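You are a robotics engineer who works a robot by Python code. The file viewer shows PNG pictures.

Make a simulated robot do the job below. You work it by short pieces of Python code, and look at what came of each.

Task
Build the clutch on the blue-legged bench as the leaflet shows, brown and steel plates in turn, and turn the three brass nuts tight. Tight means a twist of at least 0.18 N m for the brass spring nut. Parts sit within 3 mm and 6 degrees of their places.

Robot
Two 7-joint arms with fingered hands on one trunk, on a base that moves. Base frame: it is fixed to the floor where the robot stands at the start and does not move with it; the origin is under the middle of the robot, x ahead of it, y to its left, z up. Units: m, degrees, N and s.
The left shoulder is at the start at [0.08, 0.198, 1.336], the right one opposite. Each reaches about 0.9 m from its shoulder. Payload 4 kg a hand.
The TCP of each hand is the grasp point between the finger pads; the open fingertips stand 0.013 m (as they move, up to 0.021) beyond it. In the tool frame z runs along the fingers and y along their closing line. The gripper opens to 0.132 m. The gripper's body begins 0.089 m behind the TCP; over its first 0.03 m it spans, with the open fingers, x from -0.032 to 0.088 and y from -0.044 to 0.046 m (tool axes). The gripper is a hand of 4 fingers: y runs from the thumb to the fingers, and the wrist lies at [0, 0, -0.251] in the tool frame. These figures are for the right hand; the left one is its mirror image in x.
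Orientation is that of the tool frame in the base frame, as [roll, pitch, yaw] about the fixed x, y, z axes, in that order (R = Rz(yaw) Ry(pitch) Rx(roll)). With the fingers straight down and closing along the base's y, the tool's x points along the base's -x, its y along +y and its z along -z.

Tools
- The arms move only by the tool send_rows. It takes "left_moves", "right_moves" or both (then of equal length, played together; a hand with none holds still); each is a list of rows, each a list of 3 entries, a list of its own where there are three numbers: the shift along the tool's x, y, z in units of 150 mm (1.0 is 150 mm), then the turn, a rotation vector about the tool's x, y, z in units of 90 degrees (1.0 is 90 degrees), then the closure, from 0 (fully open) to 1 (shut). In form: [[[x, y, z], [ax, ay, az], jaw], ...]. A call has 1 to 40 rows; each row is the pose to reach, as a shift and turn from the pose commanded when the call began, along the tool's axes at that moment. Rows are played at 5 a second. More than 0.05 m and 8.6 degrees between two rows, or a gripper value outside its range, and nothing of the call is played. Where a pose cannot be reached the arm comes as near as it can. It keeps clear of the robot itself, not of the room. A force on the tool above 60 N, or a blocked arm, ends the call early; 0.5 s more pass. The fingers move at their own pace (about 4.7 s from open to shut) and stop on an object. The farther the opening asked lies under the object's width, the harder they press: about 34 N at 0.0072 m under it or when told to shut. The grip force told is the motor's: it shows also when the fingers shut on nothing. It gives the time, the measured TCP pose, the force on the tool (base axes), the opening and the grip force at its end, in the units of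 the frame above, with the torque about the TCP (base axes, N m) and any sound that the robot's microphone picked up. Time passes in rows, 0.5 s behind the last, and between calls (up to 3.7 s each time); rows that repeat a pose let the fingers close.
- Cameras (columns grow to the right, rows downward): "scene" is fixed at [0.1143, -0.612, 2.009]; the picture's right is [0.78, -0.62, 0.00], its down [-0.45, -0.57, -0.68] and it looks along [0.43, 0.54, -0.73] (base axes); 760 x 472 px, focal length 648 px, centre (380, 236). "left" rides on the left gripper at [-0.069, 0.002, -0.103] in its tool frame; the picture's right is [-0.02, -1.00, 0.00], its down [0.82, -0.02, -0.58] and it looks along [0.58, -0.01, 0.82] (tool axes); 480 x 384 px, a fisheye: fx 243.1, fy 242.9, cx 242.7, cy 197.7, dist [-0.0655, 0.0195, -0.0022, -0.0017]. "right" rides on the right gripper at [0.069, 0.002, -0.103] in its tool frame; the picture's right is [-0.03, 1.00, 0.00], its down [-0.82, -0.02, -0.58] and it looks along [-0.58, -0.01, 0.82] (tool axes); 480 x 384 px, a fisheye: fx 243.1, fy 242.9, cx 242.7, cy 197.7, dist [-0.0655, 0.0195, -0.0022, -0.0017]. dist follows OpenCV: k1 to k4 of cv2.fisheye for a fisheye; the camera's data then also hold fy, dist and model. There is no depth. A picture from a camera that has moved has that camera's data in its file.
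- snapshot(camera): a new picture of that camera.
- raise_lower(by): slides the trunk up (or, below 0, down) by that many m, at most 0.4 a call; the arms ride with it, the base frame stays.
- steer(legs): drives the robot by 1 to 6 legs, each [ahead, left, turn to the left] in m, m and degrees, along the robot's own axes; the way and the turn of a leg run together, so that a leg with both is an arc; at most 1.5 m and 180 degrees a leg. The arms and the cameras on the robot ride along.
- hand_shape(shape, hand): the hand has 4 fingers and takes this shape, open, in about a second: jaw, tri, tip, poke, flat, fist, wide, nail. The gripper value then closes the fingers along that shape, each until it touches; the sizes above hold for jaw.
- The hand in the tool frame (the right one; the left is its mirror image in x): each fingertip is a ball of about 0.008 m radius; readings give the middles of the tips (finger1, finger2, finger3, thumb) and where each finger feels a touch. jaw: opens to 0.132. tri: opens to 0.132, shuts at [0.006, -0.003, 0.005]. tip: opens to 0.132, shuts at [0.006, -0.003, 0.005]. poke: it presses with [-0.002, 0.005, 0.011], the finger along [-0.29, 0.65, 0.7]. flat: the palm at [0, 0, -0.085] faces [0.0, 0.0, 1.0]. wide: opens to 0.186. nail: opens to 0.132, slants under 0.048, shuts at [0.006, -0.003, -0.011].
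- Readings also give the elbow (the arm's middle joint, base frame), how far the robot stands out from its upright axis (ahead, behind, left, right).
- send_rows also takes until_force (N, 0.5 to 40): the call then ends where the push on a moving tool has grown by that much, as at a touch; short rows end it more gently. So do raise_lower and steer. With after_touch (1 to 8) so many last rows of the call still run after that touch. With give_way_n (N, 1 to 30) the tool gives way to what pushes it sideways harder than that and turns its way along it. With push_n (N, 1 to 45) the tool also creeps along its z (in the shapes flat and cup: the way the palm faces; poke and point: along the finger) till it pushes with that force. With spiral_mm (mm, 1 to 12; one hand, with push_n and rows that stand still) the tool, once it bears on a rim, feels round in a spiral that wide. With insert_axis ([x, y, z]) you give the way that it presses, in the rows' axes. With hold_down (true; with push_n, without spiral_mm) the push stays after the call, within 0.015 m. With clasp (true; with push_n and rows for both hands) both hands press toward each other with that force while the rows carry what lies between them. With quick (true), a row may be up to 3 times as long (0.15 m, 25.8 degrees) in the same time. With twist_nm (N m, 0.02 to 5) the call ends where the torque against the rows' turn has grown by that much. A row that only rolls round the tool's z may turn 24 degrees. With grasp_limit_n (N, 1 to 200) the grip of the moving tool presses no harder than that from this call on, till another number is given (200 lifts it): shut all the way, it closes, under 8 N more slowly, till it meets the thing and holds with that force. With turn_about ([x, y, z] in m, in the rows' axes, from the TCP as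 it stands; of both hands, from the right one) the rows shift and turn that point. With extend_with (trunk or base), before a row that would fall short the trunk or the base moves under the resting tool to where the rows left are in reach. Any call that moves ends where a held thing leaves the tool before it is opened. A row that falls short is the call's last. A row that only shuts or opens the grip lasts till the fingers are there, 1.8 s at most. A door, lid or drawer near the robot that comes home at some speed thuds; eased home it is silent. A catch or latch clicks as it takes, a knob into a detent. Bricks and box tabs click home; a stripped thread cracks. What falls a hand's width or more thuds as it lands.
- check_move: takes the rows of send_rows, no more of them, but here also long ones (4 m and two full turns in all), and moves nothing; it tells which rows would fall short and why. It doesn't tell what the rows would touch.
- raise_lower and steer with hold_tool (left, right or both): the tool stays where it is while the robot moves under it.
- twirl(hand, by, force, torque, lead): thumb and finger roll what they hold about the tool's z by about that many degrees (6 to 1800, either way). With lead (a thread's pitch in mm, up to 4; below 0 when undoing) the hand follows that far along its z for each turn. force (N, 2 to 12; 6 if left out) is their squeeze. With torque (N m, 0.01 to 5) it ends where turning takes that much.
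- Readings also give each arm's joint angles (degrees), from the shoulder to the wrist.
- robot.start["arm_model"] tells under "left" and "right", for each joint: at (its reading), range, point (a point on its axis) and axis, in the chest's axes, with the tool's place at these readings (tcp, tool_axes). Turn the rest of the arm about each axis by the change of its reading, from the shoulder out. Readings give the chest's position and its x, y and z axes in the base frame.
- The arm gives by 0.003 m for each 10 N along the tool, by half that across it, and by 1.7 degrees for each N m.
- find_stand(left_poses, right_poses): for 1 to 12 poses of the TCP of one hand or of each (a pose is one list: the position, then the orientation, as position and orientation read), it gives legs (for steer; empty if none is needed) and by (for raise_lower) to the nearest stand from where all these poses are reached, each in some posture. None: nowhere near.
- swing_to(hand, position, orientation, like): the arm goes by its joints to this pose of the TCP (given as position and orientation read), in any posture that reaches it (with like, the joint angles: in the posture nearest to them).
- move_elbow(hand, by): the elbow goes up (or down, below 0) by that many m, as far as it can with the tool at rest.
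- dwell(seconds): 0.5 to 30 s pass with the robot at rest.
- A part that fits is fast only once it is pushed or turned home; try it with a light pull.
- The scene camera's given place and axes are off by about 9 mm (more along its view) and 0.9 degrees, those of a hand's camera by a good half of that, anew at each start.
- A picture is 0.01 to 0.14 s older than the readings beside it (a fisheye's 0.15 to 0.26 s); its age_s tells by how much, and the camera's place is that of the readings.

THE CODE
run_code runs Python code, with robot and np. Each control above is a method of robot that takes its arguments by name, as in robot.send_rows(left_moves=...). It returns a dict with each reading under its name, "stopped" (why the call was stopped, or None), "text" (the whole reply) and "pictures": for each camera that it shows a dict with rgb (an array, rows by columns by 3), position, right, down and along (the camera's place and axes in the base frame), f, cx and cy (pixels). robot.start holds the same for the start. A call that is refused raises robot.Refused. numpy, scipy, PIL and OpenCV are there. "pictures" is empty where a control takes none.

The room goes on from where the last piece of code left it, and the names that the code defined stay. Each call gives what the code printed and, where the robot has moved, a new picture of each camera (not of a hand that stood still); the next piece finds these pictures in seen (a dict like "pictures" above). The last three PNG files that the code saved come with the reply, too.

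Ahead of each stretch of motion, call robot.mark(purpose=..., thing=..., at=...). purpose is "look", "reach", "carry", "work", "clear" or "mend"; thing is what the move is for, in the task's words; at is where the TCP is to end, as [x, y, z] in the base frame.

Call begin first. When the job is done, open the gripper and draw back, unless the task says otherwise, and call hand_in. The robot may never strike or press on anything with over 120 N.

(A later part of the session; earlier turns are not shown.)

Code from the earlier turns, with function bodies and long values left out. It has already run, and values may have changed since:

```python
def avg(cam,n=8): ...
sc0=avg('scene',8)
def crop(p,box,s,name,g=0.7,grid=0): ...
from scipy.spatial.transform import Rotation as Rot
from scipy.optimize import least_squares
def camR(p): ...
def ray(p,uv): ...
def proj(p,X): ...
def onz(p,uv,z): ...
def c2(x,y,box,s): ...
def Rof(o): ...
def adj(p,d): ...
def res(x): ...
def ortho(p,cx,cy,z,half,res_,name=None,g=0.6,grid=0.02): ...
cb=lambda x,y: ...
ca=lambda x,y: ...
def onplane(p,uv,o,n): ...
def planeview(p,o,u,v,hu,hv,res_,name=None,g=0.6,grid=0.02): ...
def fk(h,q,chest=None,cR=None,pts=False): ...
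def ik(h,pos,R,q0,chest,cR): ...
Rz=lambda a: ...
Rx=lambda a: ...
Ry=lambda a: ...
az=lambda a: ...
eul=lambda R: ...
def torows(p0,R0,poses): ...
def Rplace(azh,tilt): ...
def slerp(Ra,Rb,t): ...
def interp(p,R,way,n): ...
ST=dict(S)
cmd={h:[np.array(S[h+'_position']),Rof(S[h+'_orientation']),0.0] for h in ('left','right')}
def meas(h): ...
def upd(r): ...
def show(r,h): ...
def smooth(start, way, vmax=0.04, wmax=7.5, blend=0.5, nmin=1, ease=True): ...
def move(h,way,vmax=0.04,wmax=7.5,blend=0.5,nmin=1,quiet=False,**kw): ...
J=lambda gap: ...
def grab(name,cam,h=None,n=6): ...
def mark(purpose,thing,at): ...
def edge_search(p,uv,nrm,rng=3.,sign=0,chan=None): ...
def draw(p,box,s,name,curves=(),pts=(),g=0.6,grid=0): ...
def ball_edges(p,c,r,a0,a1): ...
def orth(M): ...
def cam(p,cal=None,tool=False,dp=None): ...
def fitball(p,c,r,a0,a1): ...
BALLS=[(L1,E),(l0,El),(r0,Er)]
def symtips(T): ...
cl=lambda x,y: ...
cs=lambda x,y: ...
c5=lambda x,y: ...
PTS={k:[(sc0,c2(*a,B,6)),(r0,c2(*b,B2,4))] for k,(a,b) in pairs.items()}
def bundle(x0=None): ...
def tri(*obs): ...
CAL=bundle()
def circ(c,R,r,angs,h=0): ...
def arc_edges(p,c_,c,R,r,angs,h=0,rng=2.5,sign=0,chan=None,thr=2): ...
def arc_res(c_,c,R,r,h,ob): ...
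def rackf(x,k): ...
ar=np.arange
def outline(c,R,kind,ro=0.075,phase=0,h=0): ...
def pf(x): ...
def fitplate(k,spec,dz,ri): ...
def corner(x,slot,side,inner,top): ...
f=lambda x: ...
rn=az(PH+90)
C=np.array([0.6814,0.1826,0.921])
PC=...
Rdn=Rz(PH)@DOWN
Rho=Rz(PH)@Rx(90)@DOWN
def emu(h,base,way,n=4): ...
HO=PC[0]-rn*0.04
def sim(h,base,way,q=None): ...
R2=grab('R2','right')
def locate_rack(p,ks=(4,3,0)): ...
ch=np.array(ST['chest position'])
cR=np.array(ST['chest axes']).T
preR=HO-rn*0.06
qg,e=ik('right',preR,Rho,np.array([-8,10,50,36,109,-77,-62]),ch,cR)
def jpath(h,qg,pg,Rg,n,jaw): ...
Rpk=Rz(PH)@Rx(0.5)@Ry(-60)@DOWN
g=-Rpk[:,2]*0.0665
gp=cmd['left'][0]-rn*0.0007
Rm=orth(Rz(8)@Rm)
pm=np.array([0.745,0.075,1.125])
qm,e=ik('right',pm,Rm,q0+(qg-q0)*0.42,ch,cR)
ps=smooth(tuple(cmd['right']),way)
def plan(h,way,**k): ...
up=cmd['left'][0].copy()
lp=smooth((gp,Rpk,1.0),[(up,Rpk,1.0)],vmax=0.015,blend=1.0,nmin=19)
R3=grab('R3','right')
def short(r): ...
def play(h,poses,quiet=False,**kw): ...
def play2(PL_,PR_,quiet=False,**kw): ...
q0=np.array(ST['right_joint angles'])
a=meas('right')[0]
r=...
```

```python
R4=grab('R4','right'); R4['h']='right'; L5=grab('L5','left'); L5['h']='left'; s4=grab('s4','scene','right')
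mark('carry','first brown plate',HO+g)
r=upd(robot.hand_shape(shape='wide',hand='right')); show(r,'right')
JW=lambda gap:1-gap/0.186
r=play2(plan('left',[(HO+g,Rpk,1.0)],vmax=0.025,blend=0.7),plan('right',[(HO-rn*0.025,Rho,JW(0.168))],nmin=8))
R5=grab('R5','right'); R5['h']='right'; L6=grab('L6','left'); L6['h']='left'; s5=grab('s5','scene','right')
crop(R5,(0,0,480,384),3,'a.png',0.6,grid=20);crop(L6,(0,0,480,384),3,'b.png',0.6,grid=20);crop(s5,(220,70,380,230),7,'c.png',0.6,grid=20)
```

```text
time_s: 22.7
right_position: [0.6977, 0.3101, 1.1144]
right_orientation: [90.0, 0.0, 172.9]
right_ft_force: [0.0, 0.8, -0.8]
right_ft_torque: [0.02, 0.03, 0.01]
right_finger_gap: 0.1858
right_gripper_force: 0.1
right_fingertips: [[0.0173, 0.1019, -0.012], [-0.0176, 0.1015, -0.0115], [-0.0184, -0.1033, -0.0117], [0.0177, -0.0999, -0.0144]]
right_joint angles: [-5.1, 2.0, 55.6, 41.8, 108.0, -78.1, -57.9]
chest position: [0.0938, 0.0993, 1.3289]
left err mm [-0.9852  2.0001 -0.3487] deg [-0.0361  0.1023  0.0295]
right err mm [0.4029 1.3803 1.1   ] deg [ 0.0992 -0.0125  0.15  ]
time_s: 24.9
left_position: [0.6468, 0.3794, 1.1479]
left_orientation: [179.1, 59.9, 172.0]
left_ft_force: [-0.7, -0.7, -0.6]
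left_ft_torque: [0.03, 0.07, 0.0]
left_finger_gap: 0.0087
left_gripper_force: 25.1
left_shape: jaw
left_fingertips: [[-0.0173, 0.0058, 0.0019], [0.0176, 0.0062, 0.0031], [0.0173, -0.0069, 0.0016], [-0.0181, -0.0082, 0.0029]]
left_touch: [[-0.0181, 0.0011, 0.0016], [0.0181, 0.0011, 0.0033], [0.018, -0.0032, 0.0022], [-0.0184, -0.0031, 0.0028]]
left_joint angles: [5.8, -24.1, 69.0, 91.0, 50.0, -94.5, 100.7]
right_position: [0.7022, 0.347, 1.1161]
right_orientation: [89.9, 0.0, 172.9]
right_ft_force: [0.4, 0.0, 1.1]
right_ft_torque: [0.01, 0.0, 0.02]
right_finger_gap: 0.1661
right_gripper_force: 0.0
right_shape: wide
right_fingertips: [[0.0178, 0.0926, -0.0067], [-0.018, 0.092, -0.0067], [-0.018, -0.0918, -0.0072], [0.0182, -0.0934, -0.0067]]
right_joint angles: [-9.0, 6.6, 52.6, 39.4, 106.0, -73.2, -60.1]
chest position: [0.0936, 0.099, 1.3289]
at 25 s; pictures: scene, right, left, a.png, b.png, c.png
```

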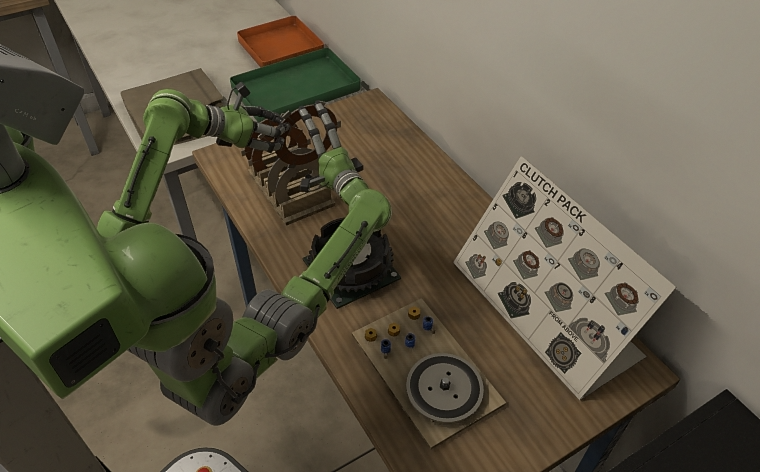

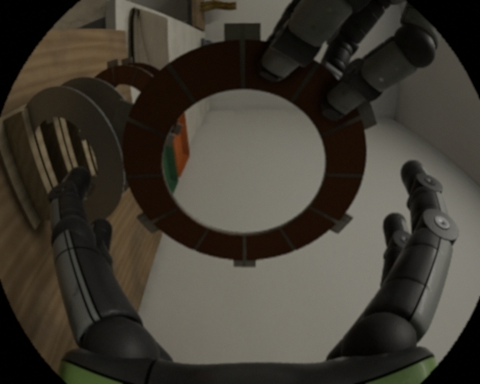

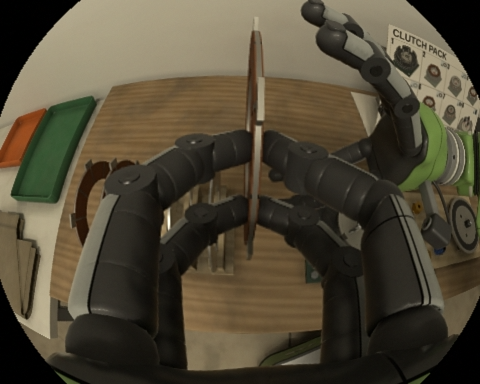

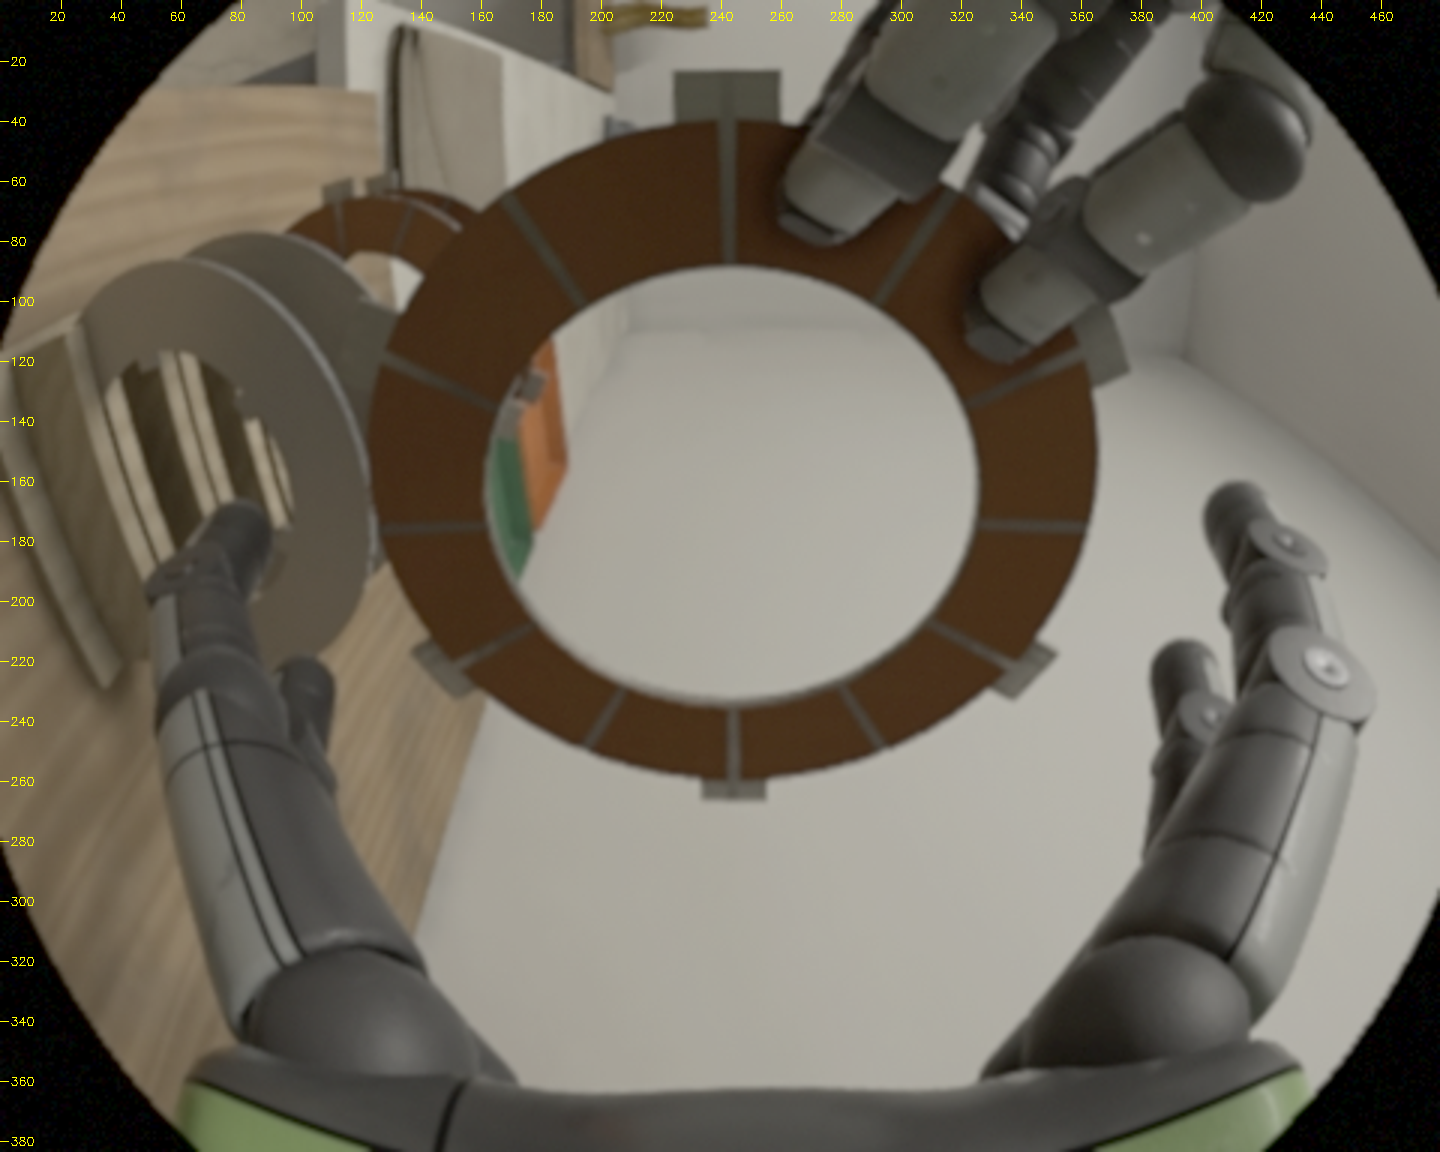

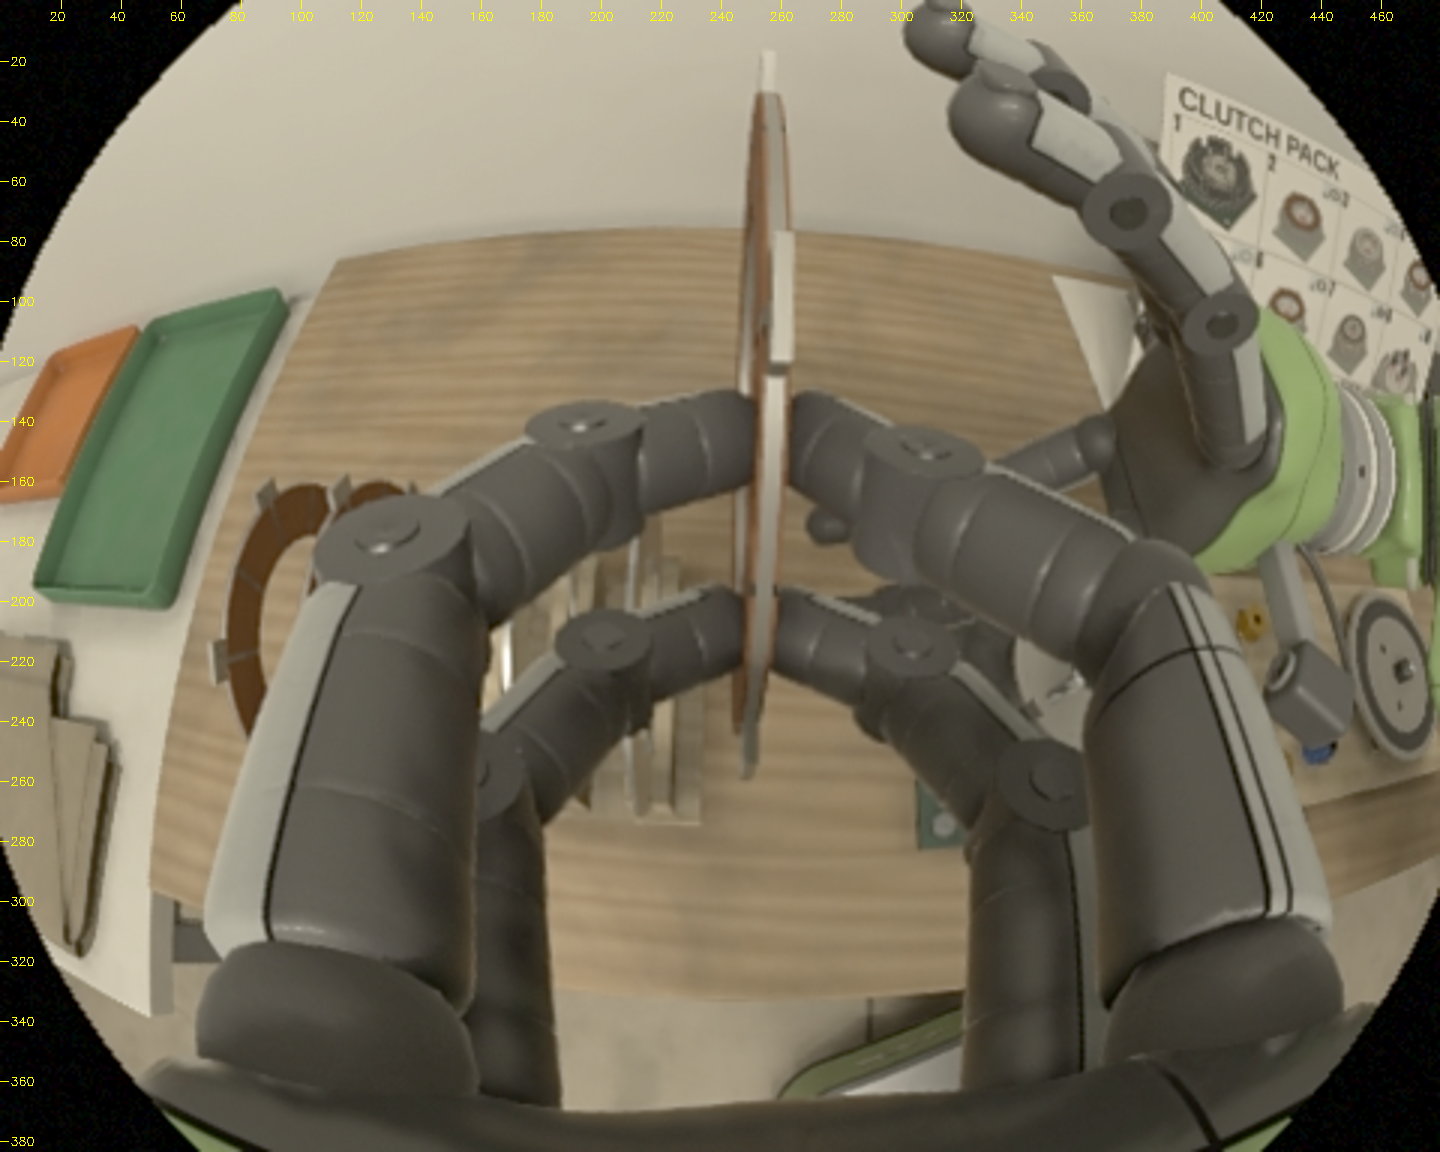

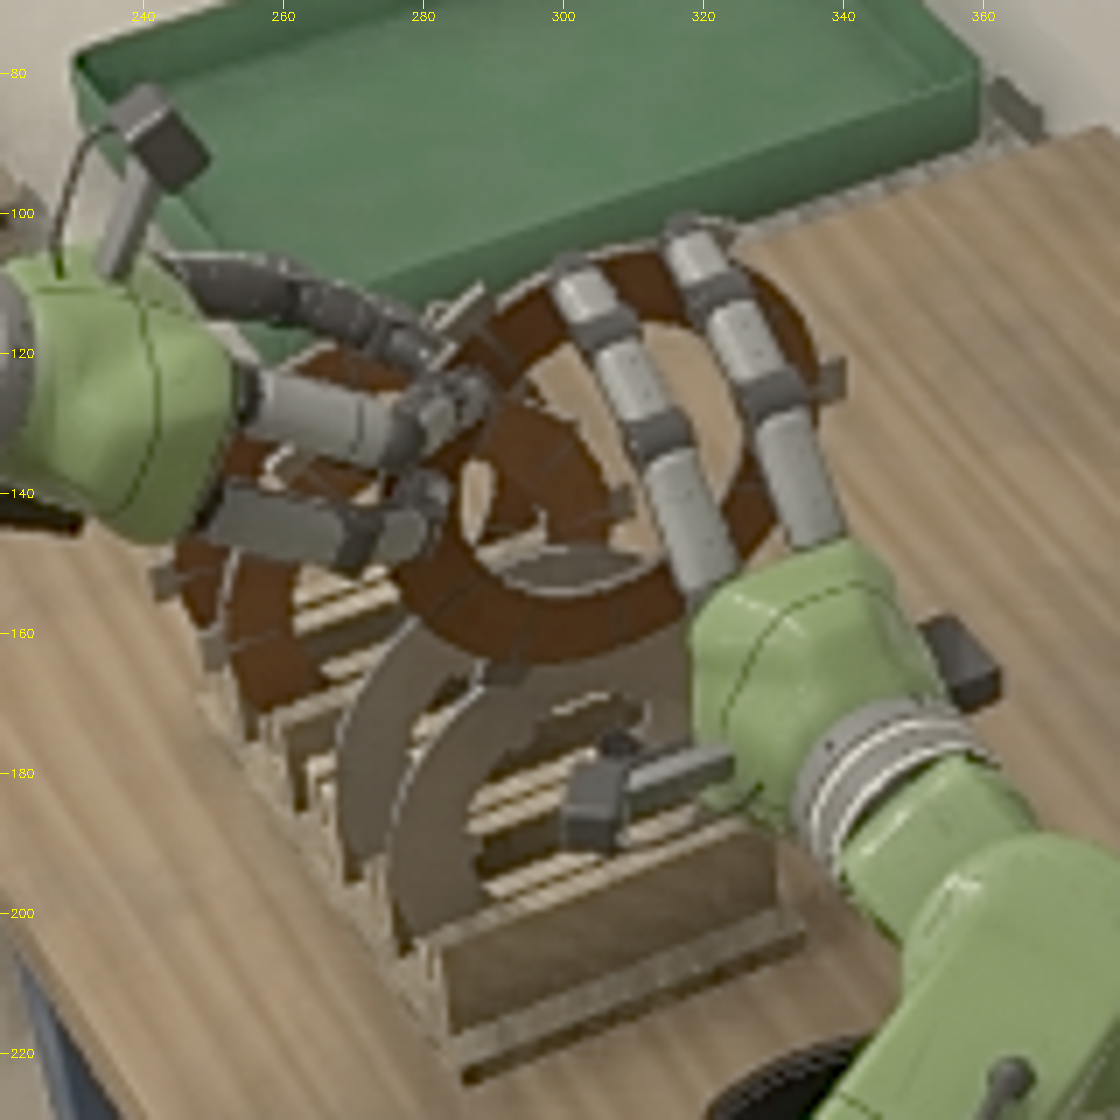

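```python
E4=[fitball(R4,(378,161),13,140,330),fitball(R4,(364,214),11,170,330),np.zeros((0,2)),np.zeros((0,2))]
E2=[np.zeros((0,2)),np.zeros((0,2)),fitball(R2,(130,218),11,-50,30),fitball(R2,(113,166),13,-150,20)]
E5=[fitball(R5,(412,171),12,140,330),fitball(R5,(394,223),11,170,340),fitball(R5,(101,228),10,-90,20),np.zeros((0,2))]
BALLS+=[(R4,E4),(R2,E2),(R5,E5)]
c3=lambda x,y:c2(x,y,(0,0),3)
PTS['nut1'].append((R2,c3(489,634)));PTS['nut2'].append((R2,c3(450,709)));PTS['nut3'].append((R2,c3(472,797)))
PTS['h1'].append((R2,c3(161,590)));PTS['h2'].append((R2,c3(189,672)));PTS['h3'].append((R2,c3(122,620)))
PTS['tray1'].append((R2,c3(582,573)));PTS['tray2'].append((R2,c3(527,832)));PTS['leaf'].append((R2,c3(583,938)))
PTS['studA'].append((R2,c3(857,1008)));PTS['studB'].append((R2,c3(958,974)));PTS['studBb'].append((R2,c3(944,891)));PTS['studCb'].append((R2,c3(841,881)))
PTS['bolt']=[(sc0,cb(440,898)),(R2,c3(781,671))]
import io,contextlib
def quietly(f,*a,**k):
    b=io.StringIO()
    with contextlib.redirect_stdout(b): r=f(*a,**k)
    return r,b.getvalue()
CAL0={k:v.copy() for k,v in CAL.items()}
CALn,t=quietly(bundle); print(t)
CAL['right']=CALn['right']
def satimg(p):
    a=p['f32']; s=(a[...,0]-a[...,2])/(a.sum(-1)+20)*200; return dict(p,f32=np.repeat(s[...,None],3,-1))
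def ringpose(x): return x[:3],Rot.from_rotvec([x[3],x[4],0]).as_matrix()@Rot.from_rotvec([0,0,x[5]]).as_matrix()
def line_obs(p,c_,P,T,rng,sign=0,chan=None,thr=2):
    # P points, T 3D direction across the edge, edge runs along D
    P,D=P; uv=proj(c_,P); t=proj(c_,P+D*.001)-uv; t/=np.linalg.norm(t,axis=1)[:,None]; n=np.c_[-t[:,1],t[:,0]]
    n*=np.sign(((proj(c_,P+T*.001)-uv)*n).sum(1))[:,None]
    e,s=edge_search(p,uv,n,rng,sign,chan); return s>thr,e,n
def tabsides(c,R,angs,rs,w,h=0):
    P=[];D=[];T=[]
    for a in angs:
        e=circ(0*c,R,1,a)[0]; t=circ(0*c,R,1,a+90)[0]
        for s in (-1,1):
            for r in rs: P.append(c+e*r+t*w*s+h*R[:,2]);D.append(e);T.append(t*s)
    return (np.array(P),np.array(D)),np.array(T)
def fit_brown(p,x0,outer,inner,tabs,name='a.png',ro=0.0765,rngs=(6,3,1.5,1.2)):
    c_=cam(p,tool=True); x=np.r_[x0,0.0495,0.008]
    for rg in rngs:
        c,R=ringpose(x)
        o1=arc_edges(p,c_,c,R,ro,outer,0,rg,1); o2=arc_edges(p,c_,c,R,x[6],inner,0,rg,-1)
        k,e,n=line_obs(p,c_,*tabsides(c,R,tabs,[0.0795,0.081,0.0825],x[7]),rg,1)
        def f(x):
            c,R=ringpose(x); P=tabsides(c,R,tabs,[0.0795,0.081,0.0825],x[7])[0][0]
            return np.r_[arc_res(c_,c,R,ro,0,o1),arc_res(c_,c,R,x[6],0,o2),((proj(c_,P)-e)*n).sum(1)[k]]
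        s=least_squares(f,x,loss='soft_l1',f_scale=0.3,x_scale=0.001); x=s.x
    print('face centre mm',x[:3]*1e3,'rot deg',np.degrees(x[3:6]),'ri,w',x[6:]*1e3,'rms',np.std(s.fun))
    draw(p,(60,0,440,330),3.5,name,curves=[proj(c_,q) for q in outline(*ringpose(x),'b',ro)],pts=[o1[1],o2[1],e[k]])
    return x
xb=fit_brown(R5,[0,0,0.023,0,0,0],np.r_[ar(70,112,3),ar(130,172,3),ar(190,232,3),ar(250,290,3),ar(325,352,3)],np.r_[ar(-60,60,3)],[0,120,180,240])
xb4=fit_brown(R4,[0,0,0.188,0,0,0],np.r_[ar(70,112,3),ar(130,172,3),ar(190,232,3),ar(325,352,3)],np.r_[ar(-60,60,3)],[0,120,180],name='b.png')
pl,Rl=meas('left'); pr,Rr=meas('right')
print('by kinematics (mid plane)',(pl+Rl@[0,-0.001,0.0665]-pr)@Rr*1e3)
cl6=cam(L6); T=np.array(ST['right_fingertips'])@Rr.T+pr; print(proj(cl6,T))
```

```text
tip [-0.6387 -1.152 ]
tip [-0.1923 -1.2197]
tip [ 0.3109 -0.55  ]
tip [-0.0743 -0.3567]
tip [-1.6106  0.8251]
tip [-1.1407  0.737 ]
tip [-0.8163  0.0801]
ball -0.23927963829184276 0.1730349684046125
ball -0.49788626716188006 0.19392354140605841
ball 0.05700179246327197 0.3605663392253696
ball -0.15918848961628695 0.16339259610250545
ball 0.41208605106248614 0.2603857780366927
ball 0.23107856003668012 0.23211173351569392
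ball 0.16994891607070586 0.206260327952834
ball -0.08114012351511928 0.24225508831274442
ball 0.13192101395652847 0.2608882673771162
ball 0.05554453136240513 0.3042212258699967
ball -0.2689174410631734 0.1932110049868803
ball -0.0649771956540467 0.3631271272974659
ball -0.03948000290304801 0.3242721006329055
ball -0.21505608295633996 0.11267272450650413
ball -0.08681742292389388 0.3999008923734684
ball -0.0431778909473492 0.3370581771737552
ball 0.06903586671899203 0.3058566690533107
ball 0.5187657383690386 0.3735963848641966
nut1 [ 0.5946 -0.0008  0.873 ] [ 0.01    0.2993  0.1379 -0.062  -0.0202  0.1659]
nut2 [ 0.6413 -0.021   0.8733] [ 0.1308  0.2812  0.2494 -0.0209 -0.0471  0.0895]
nut3 [ 0.7039 -0.0155  0.8729] [ 0.0677  0.1394  0.156  -0.0847 -0.0489  0.105 ]
sp1 [ 0.5988 -0.0467  0.8849] [0.255  0.6496 0.4204 0.2259]
sp2 [ 0.6468 -0.0672  0.8874] [0.1679 0.4443 0.3113 0.1766]
sp3 [ 0.7057 -0.0576  0.8867] [0.1892 0.4235 0.3469 0.1781]
h1 [ 0.6026 -0.1782  0.8772] [-0.1049  0.0679 -0.0713 -0.0314  0.0395  0.1354]
h2 [ 0.6541 -0.1762  0.8778] [-0.1476  0.0358 -0.1779 -0.0605  0.0955  0.1822]
h3 [ 0.6304 -0.2222  0.8771] [-0.1148  0.1731 -0.0147 -0.0793  0.0083  0.269 ]
tray1 [0.5701 0.033  0.8566] [ 0.1162  0.138   0.2257 -0.1676 -0.1014  0.1234]
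tray2 [0.7466 0.0096 0.8586] [-0.0061  0.1205  0.0052 -0.0395  0.0334  0.1103]
tray3 [ 0.7076 -0.2883  0.8587] [-0.0012 -0.1962 -0.1242 -0.1386]
studA [0.7118 0.1774 0.9642] [ 0.3918  0.6686 -0.0744  0.138   0.3732  0.3834]
studB [0.6698 0.2091 0.966 ] [ 0.1004  0.7636 -0.0394 -0.3328  0.3062  0.1071]
studAb [0.7119 0.1767 0.9208] [ 0.3722 -0.4957  0.0732  0.5107]
studBb [0.6697 0.2095 0.9207] [ 0.2114 -0.5295  0.1073  0.1393 -0.0399 -0.2462]
studCb [0.6631 0.1572 0.9212] [ 0.2606 -0.5776  0.177   0.0276  0.0023 -0.3673]
leaf [0.8834 0.0448 0.8509] [ 0.6879 -0.3899  0.6202  0.6277 -0.1835 -0.178   0.7503  0.0412]
tab4a [0.6943 0.5955 1.0145] [-0.069  -0.3624  0.0706  0.0629]
tab3a [0.6858 0.5487 1.0165] [ 0.0206 -0.4467  0.0609  0.0884]
tab2a [0.6807 0.5031 1.0156] [-0.02    0.0867 -0.0093 -0.0197]
bolt [0.5984 0.118  0.8636] [ 0.004  -0.0576 -0.0149 -0.0275]
[-0.0092  0.0117  0.0003 -0.0003 -0.0071 -0.0091 -0.0005 -0.0097 -0.0063 -0.0025  0.0036  0.0085  0.0047 -0.0078  0.0005 -0.0012 -0.0023  0.0002
  0.0078]

face centre mm [ 1.773  -1.2849 22.3879] rot deg [-0.4496  0.0157  0.9553] ri,w [49.6472  8.7041] rms 0.16732333105608949
face centre mm [  0.9114  -1.1323 185.8077] rot deg [-0.1345  0.1117  0.9006] ri,w [50.072   8.5607] rms 0.1263391771759005
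by kinematics (mid plane) [ 1.4472 -1.5969 24.4422]
[[330.8431  34.2587]
 [313.186    9.5044]
 [276.9718 175.2165]
 [277.7151 206.7286]]
at 25 s; pictures: a.png, b.png
```

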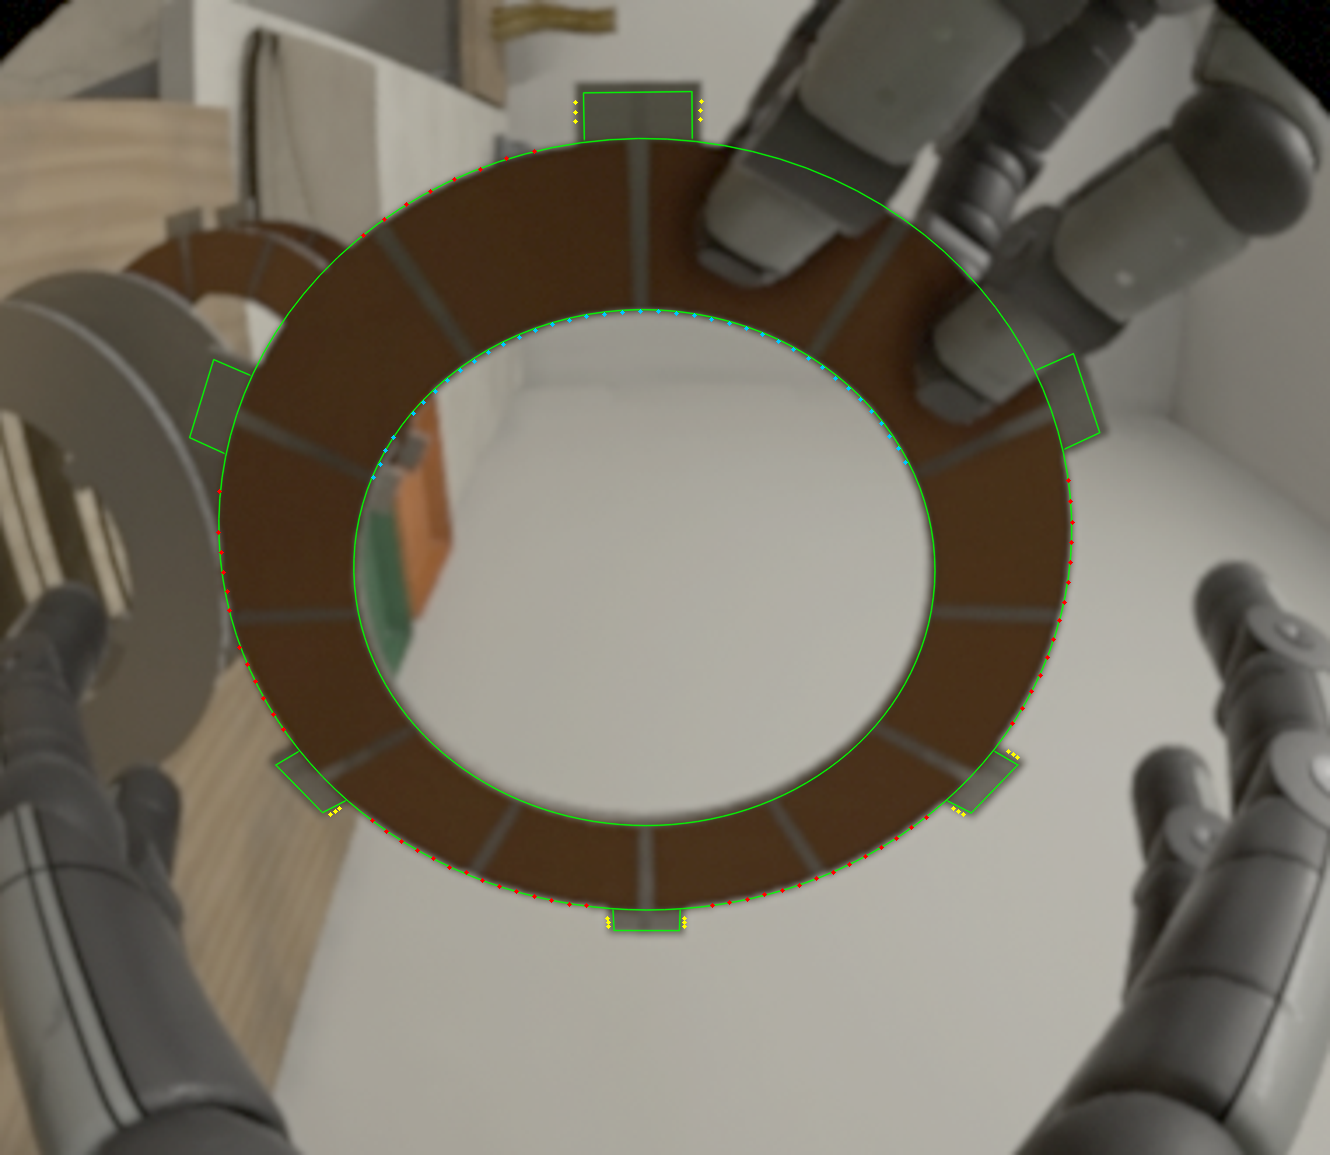

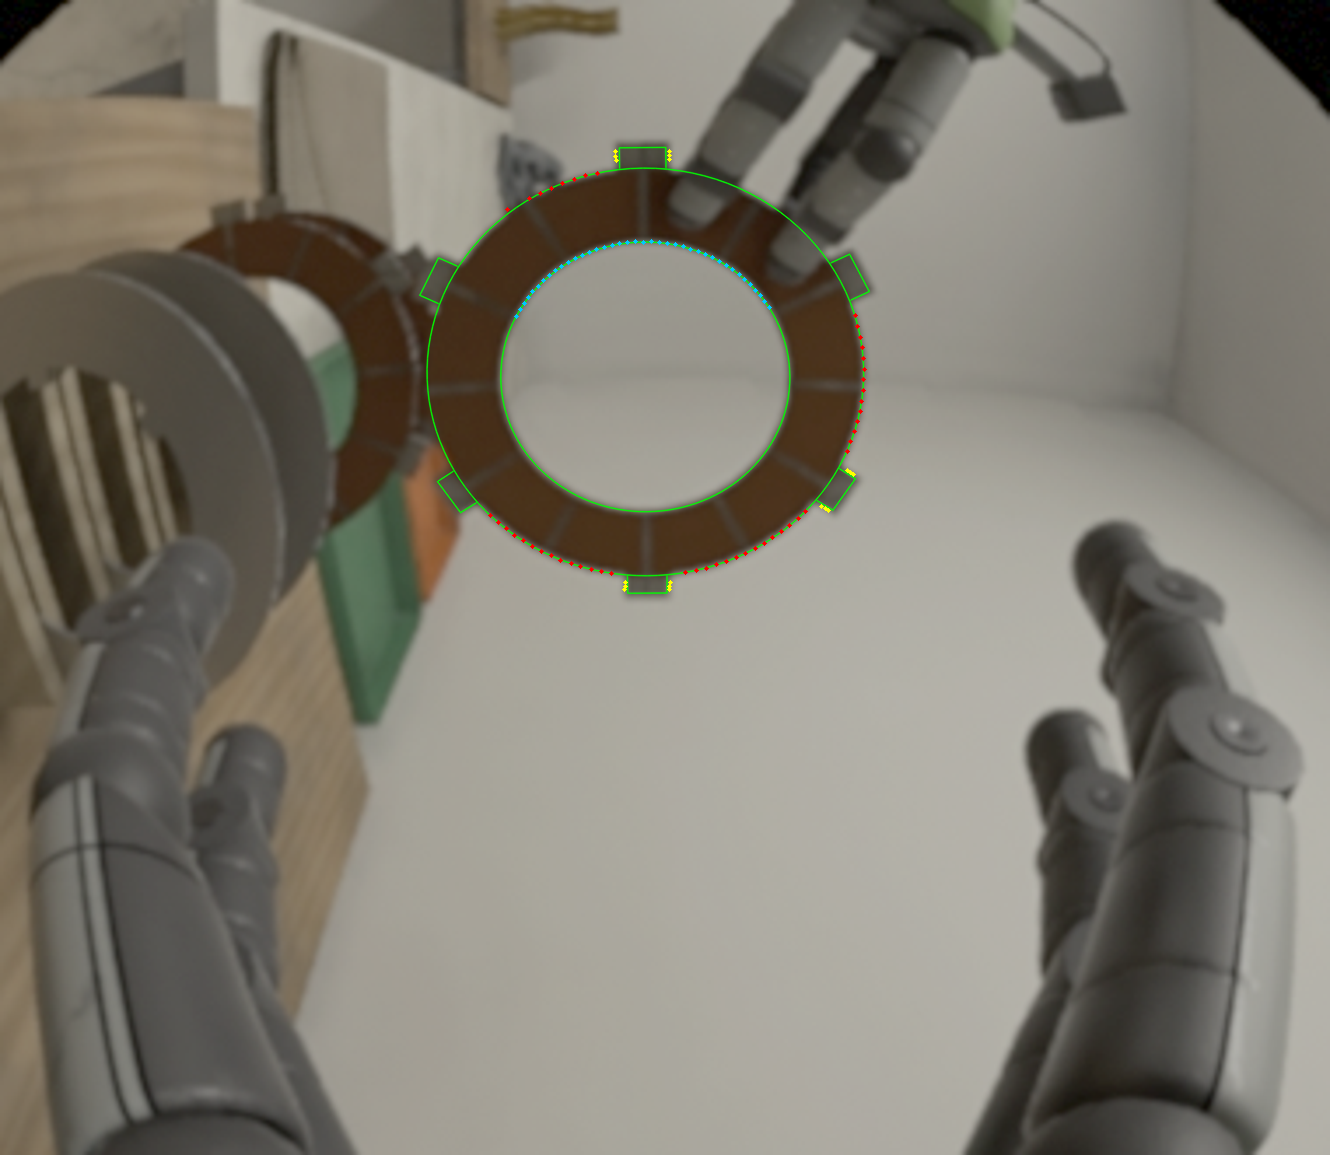

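```python
p0,R0,j0=cmd['right']
pt=p0+R0@np.array([0.0016,-0.0014,0.0274]); Rt=R0@Rot.from_rotvec(np.radians([-0.35,0,0.95])).as_matrix()
mark('reach','first brown plate',pt)
ps=plan('right',[(pt,Rt,JW(0.163))],vmax=0.012,blend=0.4)+[(pt,Rt,JW(0.163)),(pt,Rt,1.0)]
r=play('right',ps,grasp_limit_n=10); print(r['left_ft_force'],r['left_ft_torque'])
R6=grab('R6','right'); R6['h']='right'; L7=grab('L7','left'); L7['h']='left'
OUT=np.r_[ar(130,172,3),ar(190,232,3),ar(325,352,3),ar(68,72,3),ar(86,94,3)]
xb=fit_brown(R6,[0,0,-0.005,0,0,0],OUT,np.r_[ar(-60,60,3)],[120,180,240])
crop(L7,(160,0,400,280),4,'b.png',0.6,grid=20)
```

```text
time_s: 27.4
right_position: [0.705, 0.3726, 1.1134]
right_orientation: [89.5, -1.2, 172.8]
right_ft_force: [0.2, -1.4, 0.1]
right_mean force: [0.04, -0.48, 0.16]
right_ft_torque: [0.05, 0.05, 0.0]
right_finger_gap: 0.15
right_gripper_force: 10.4
right_fingertips: [[0.0186, 0.0809, 0.0009], [-0.0175, 0.0809, 0.0016], [-0.0173, -0.0806, 0.0014], [0.0187, -0.0806, 0.0008]]
right_touch: [[0.0175, 0.0747, -0.0031], [-0.0171, 0.0749, -0.0035], [-0.0179, -0.0751, -0.0005], [0.0175, -0.0755, -0.0015]]
right_joint angles: [-11.8, 10.5, 49.4, 37.1, 105.6, -69.5, -61.9]
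right joints allow a turn about the tool's z of: [250.0, -120.0]
chest position: [0.0936, 0.0991, 1.3289]
stopped None err mm [ 1.3323 -0.4025 -0.2   ] deg [0.1802 0.2292 0.0443]
[-0.5, 0.8, -2.4] [0.0, 0.05, 0.09]
face centre mm [ 1.2859  0.6701 -3.0255] rot deg [-0.3666  1.1782 -0.1497] ri,w [49.5091  8.6518] rms 0.2321514642015528
at 27 s; pictures: scene, right, a.png, b.png
```

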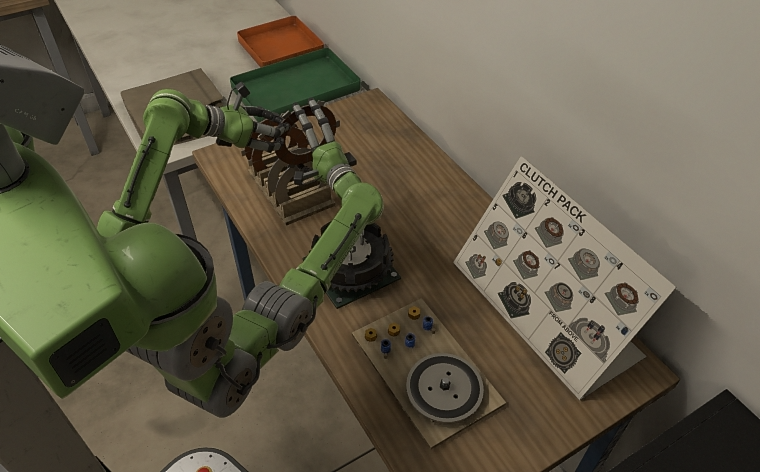

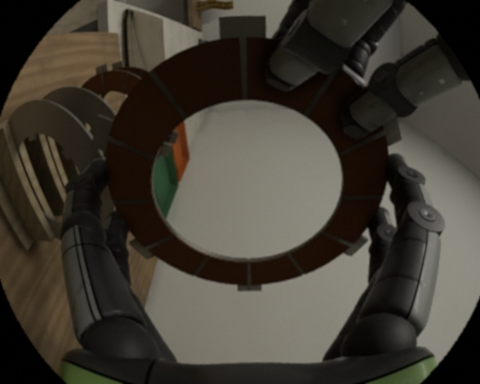

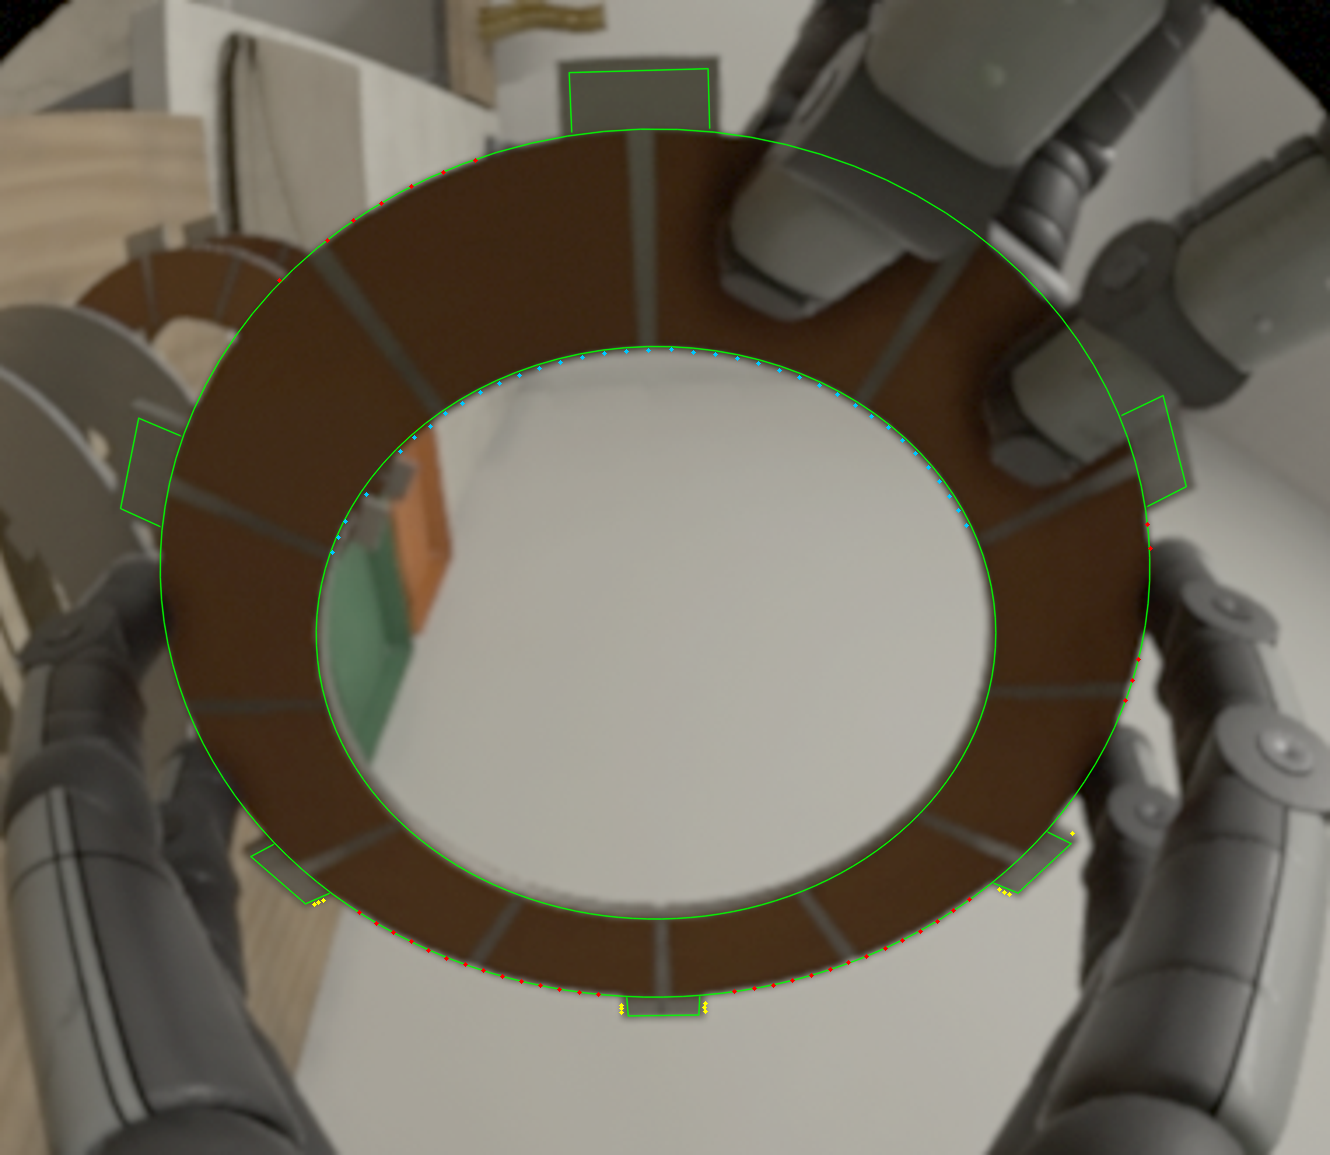

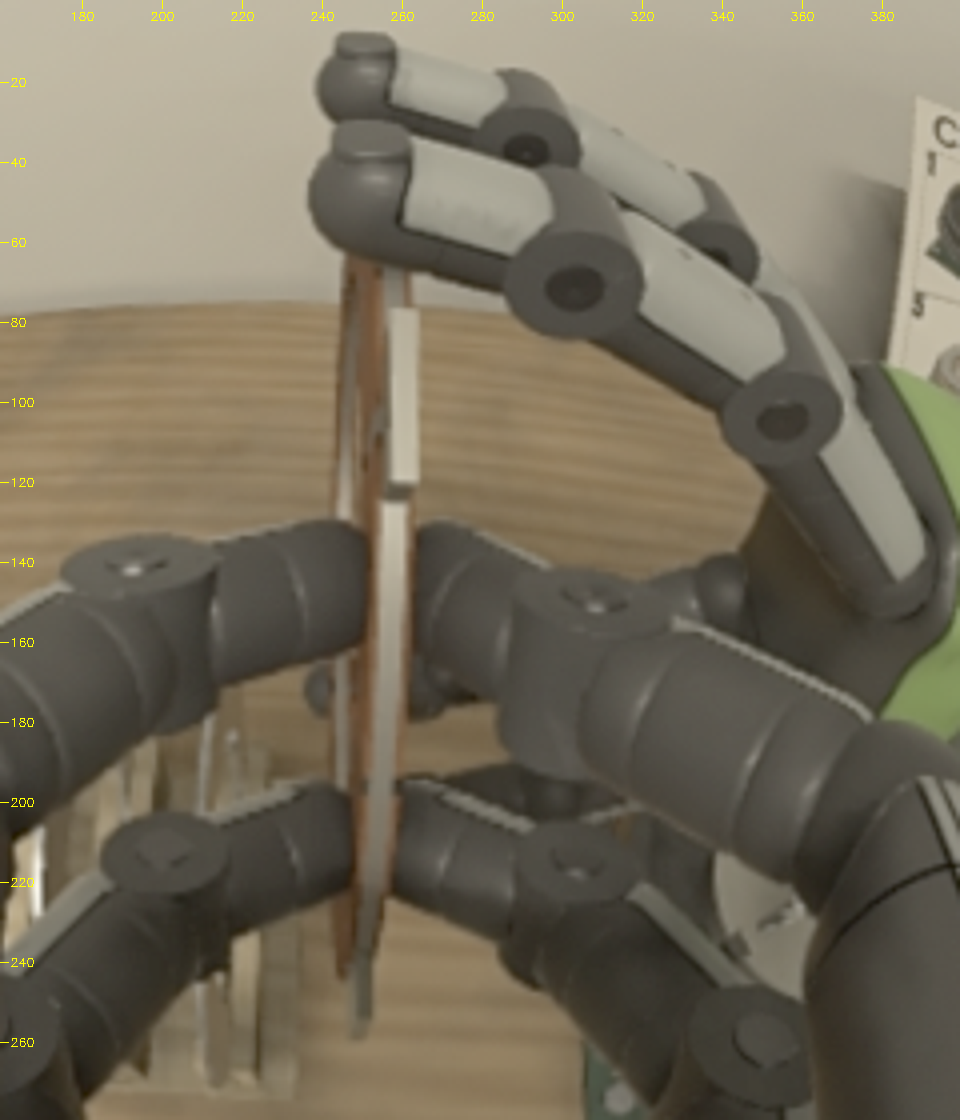

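```python
pl,Rl,_=cmd['left']
mark('clear','first brown plate',pl+g*0.6)
r=play('left',[(pl,Rl,J(0.02))]+smooth((pl,Rl,J(0.02)),[(pl+g*0.6,Rl,J(0.02))],vmax=0.02,blend=0.4))
print(r['right_touch'],r['right_fingertips'],r['right_gripper_force'])
assert r['right_gripper_force']>5 and abs(r['right_finger_gap']-0.15)<0.004
hov=np.array([C[0],C[1],0.992])
mark('carry','first brown plate',[C[0],C[1],0.945])
PRr=plan('right',[(hov,Rdn,1.0)],wmax=6,blend=0.8)
r=play2(plan('left',[(PC[0]+2*g,Rpk,J(0.02))],nmin=len(PRr),blend=0.8),PRr)
R7=grab('R7','right'); R7['h']='right'; L8=grab('L8','left'); L8['h']='left'; s7=grab('s7','scene','right')
crop(R7,(0,0,480,384),3,'a.png',0.5,grid=20);crop(L8,(240,0,480,300),4,'b.png',0.6,grid=20);crop(s7,(270,150,430,310),7,'c.png',0.6,grid=20)
```

```text
time_s: 29.9
left_position: [0.6119, 0.3823, 1.1662]
left_orientation: [179.2, 60.1, 172.1]
left_ft_force: [-0.1, 1.0, 0.1]
left_ft_torque: [0.02, 0.02, -0.02]
left_finger_gap: 0.0192
left_gripper_force: 0.2
left_fingertips: [[-0.0181, 0.0178, 0.0047], [0.0183, 0.0182, 0.005], [0.0177, -0.0182, 0.0052], [-0.0179, -0.0184, 0.0044]]
left_joint angles: [8.7, -30.3, 73.2, 96.4, 54.5, -99.7, 102.4]
left joints allow a turn about the tool's z of: [290.0, -70.0]
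chest position: [0.0937, 0.0991, 1.3289]
stopped None err mm [-1.5851  0.7121 -1.998 ] deg [-0.1133 -0.0889  0.0427]
[[0.0171, 0.0754, -0.0031], [-0.0186, 0.0752, -0.0022], [-0.0168, -0.075, -0.0009], [0.0178, -0.0751, -0.0012]] [[0.0186, 0.0809, 0.0009], [-0.0175, 0.0809, 0.0016], [-0.0179, -0.0802, 0.0009], [0.0187, -0.0806, 0.0008]] 10.2
left err mm [-2.5663 -0.6601 -0.4975] deg [-0.1133 -0.0889  0.0427]
right err mm [-1.4  1.   0.2] deg [-0.0127 -0.0992 -0.15  ]
time_s: 34.1
left_position: [0.5931, 0.4234, 1.0033]
left_orientation: [179.2, 60.1, 172.1]
left_ft_force: [0.3, 0.6, -0.1]
left_ft_torque: [-0.01, 0.03, 0.02]
left_finger_gap: 0.0192
left_gripper_force: 0.1
left_shape: jaw
left_fingertips: [[-0.0181, 0.0178, 0.0047], [0.0183, 0.0182, 0.005], [0.0177, -0.0182, 0.0052], [-0.0179, -0.0184, 0.0044]]
left_joint angles: [18.0, -34.5, 52.0, 95.9, 56.5, -75.5, 72.9]
right_position: [0.68, 0.1836, 0.9922]
right_orientation: [-180.0, 0.1, 172.6]
right_ft_force: [0.4, 0.6, 0.3]
right_ft_torque: [0.01, 0.01, 0.0]
right_finger_gap: 0.1475
right_gripper_force: 10.2
right_shape: wide
right_fingertips: [[0.0186, 0.0809, 0.0009], [-0.0175, 0.0809, 0.0016], [-0.0179, -0.0802, 0.0009], [0.0174, -0.0813, 0.0012]]
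right_touch: [[0.0171, 0.0747, -0.0031], [-0.0181, 0.0753, -0.0023], [-0.0174, -0.0758, -0.0004], [0.0184, -0.0752, -0.0013]]
right_joint angles: [-17.3, 21.3, 67.5, 15.2, 47.5, -130.7, -5.9]
chest position: [0.0934, 0.0992, 1.3289]
at 34 s; pictures: scene, right, left, a.png, b.png, c.png
```

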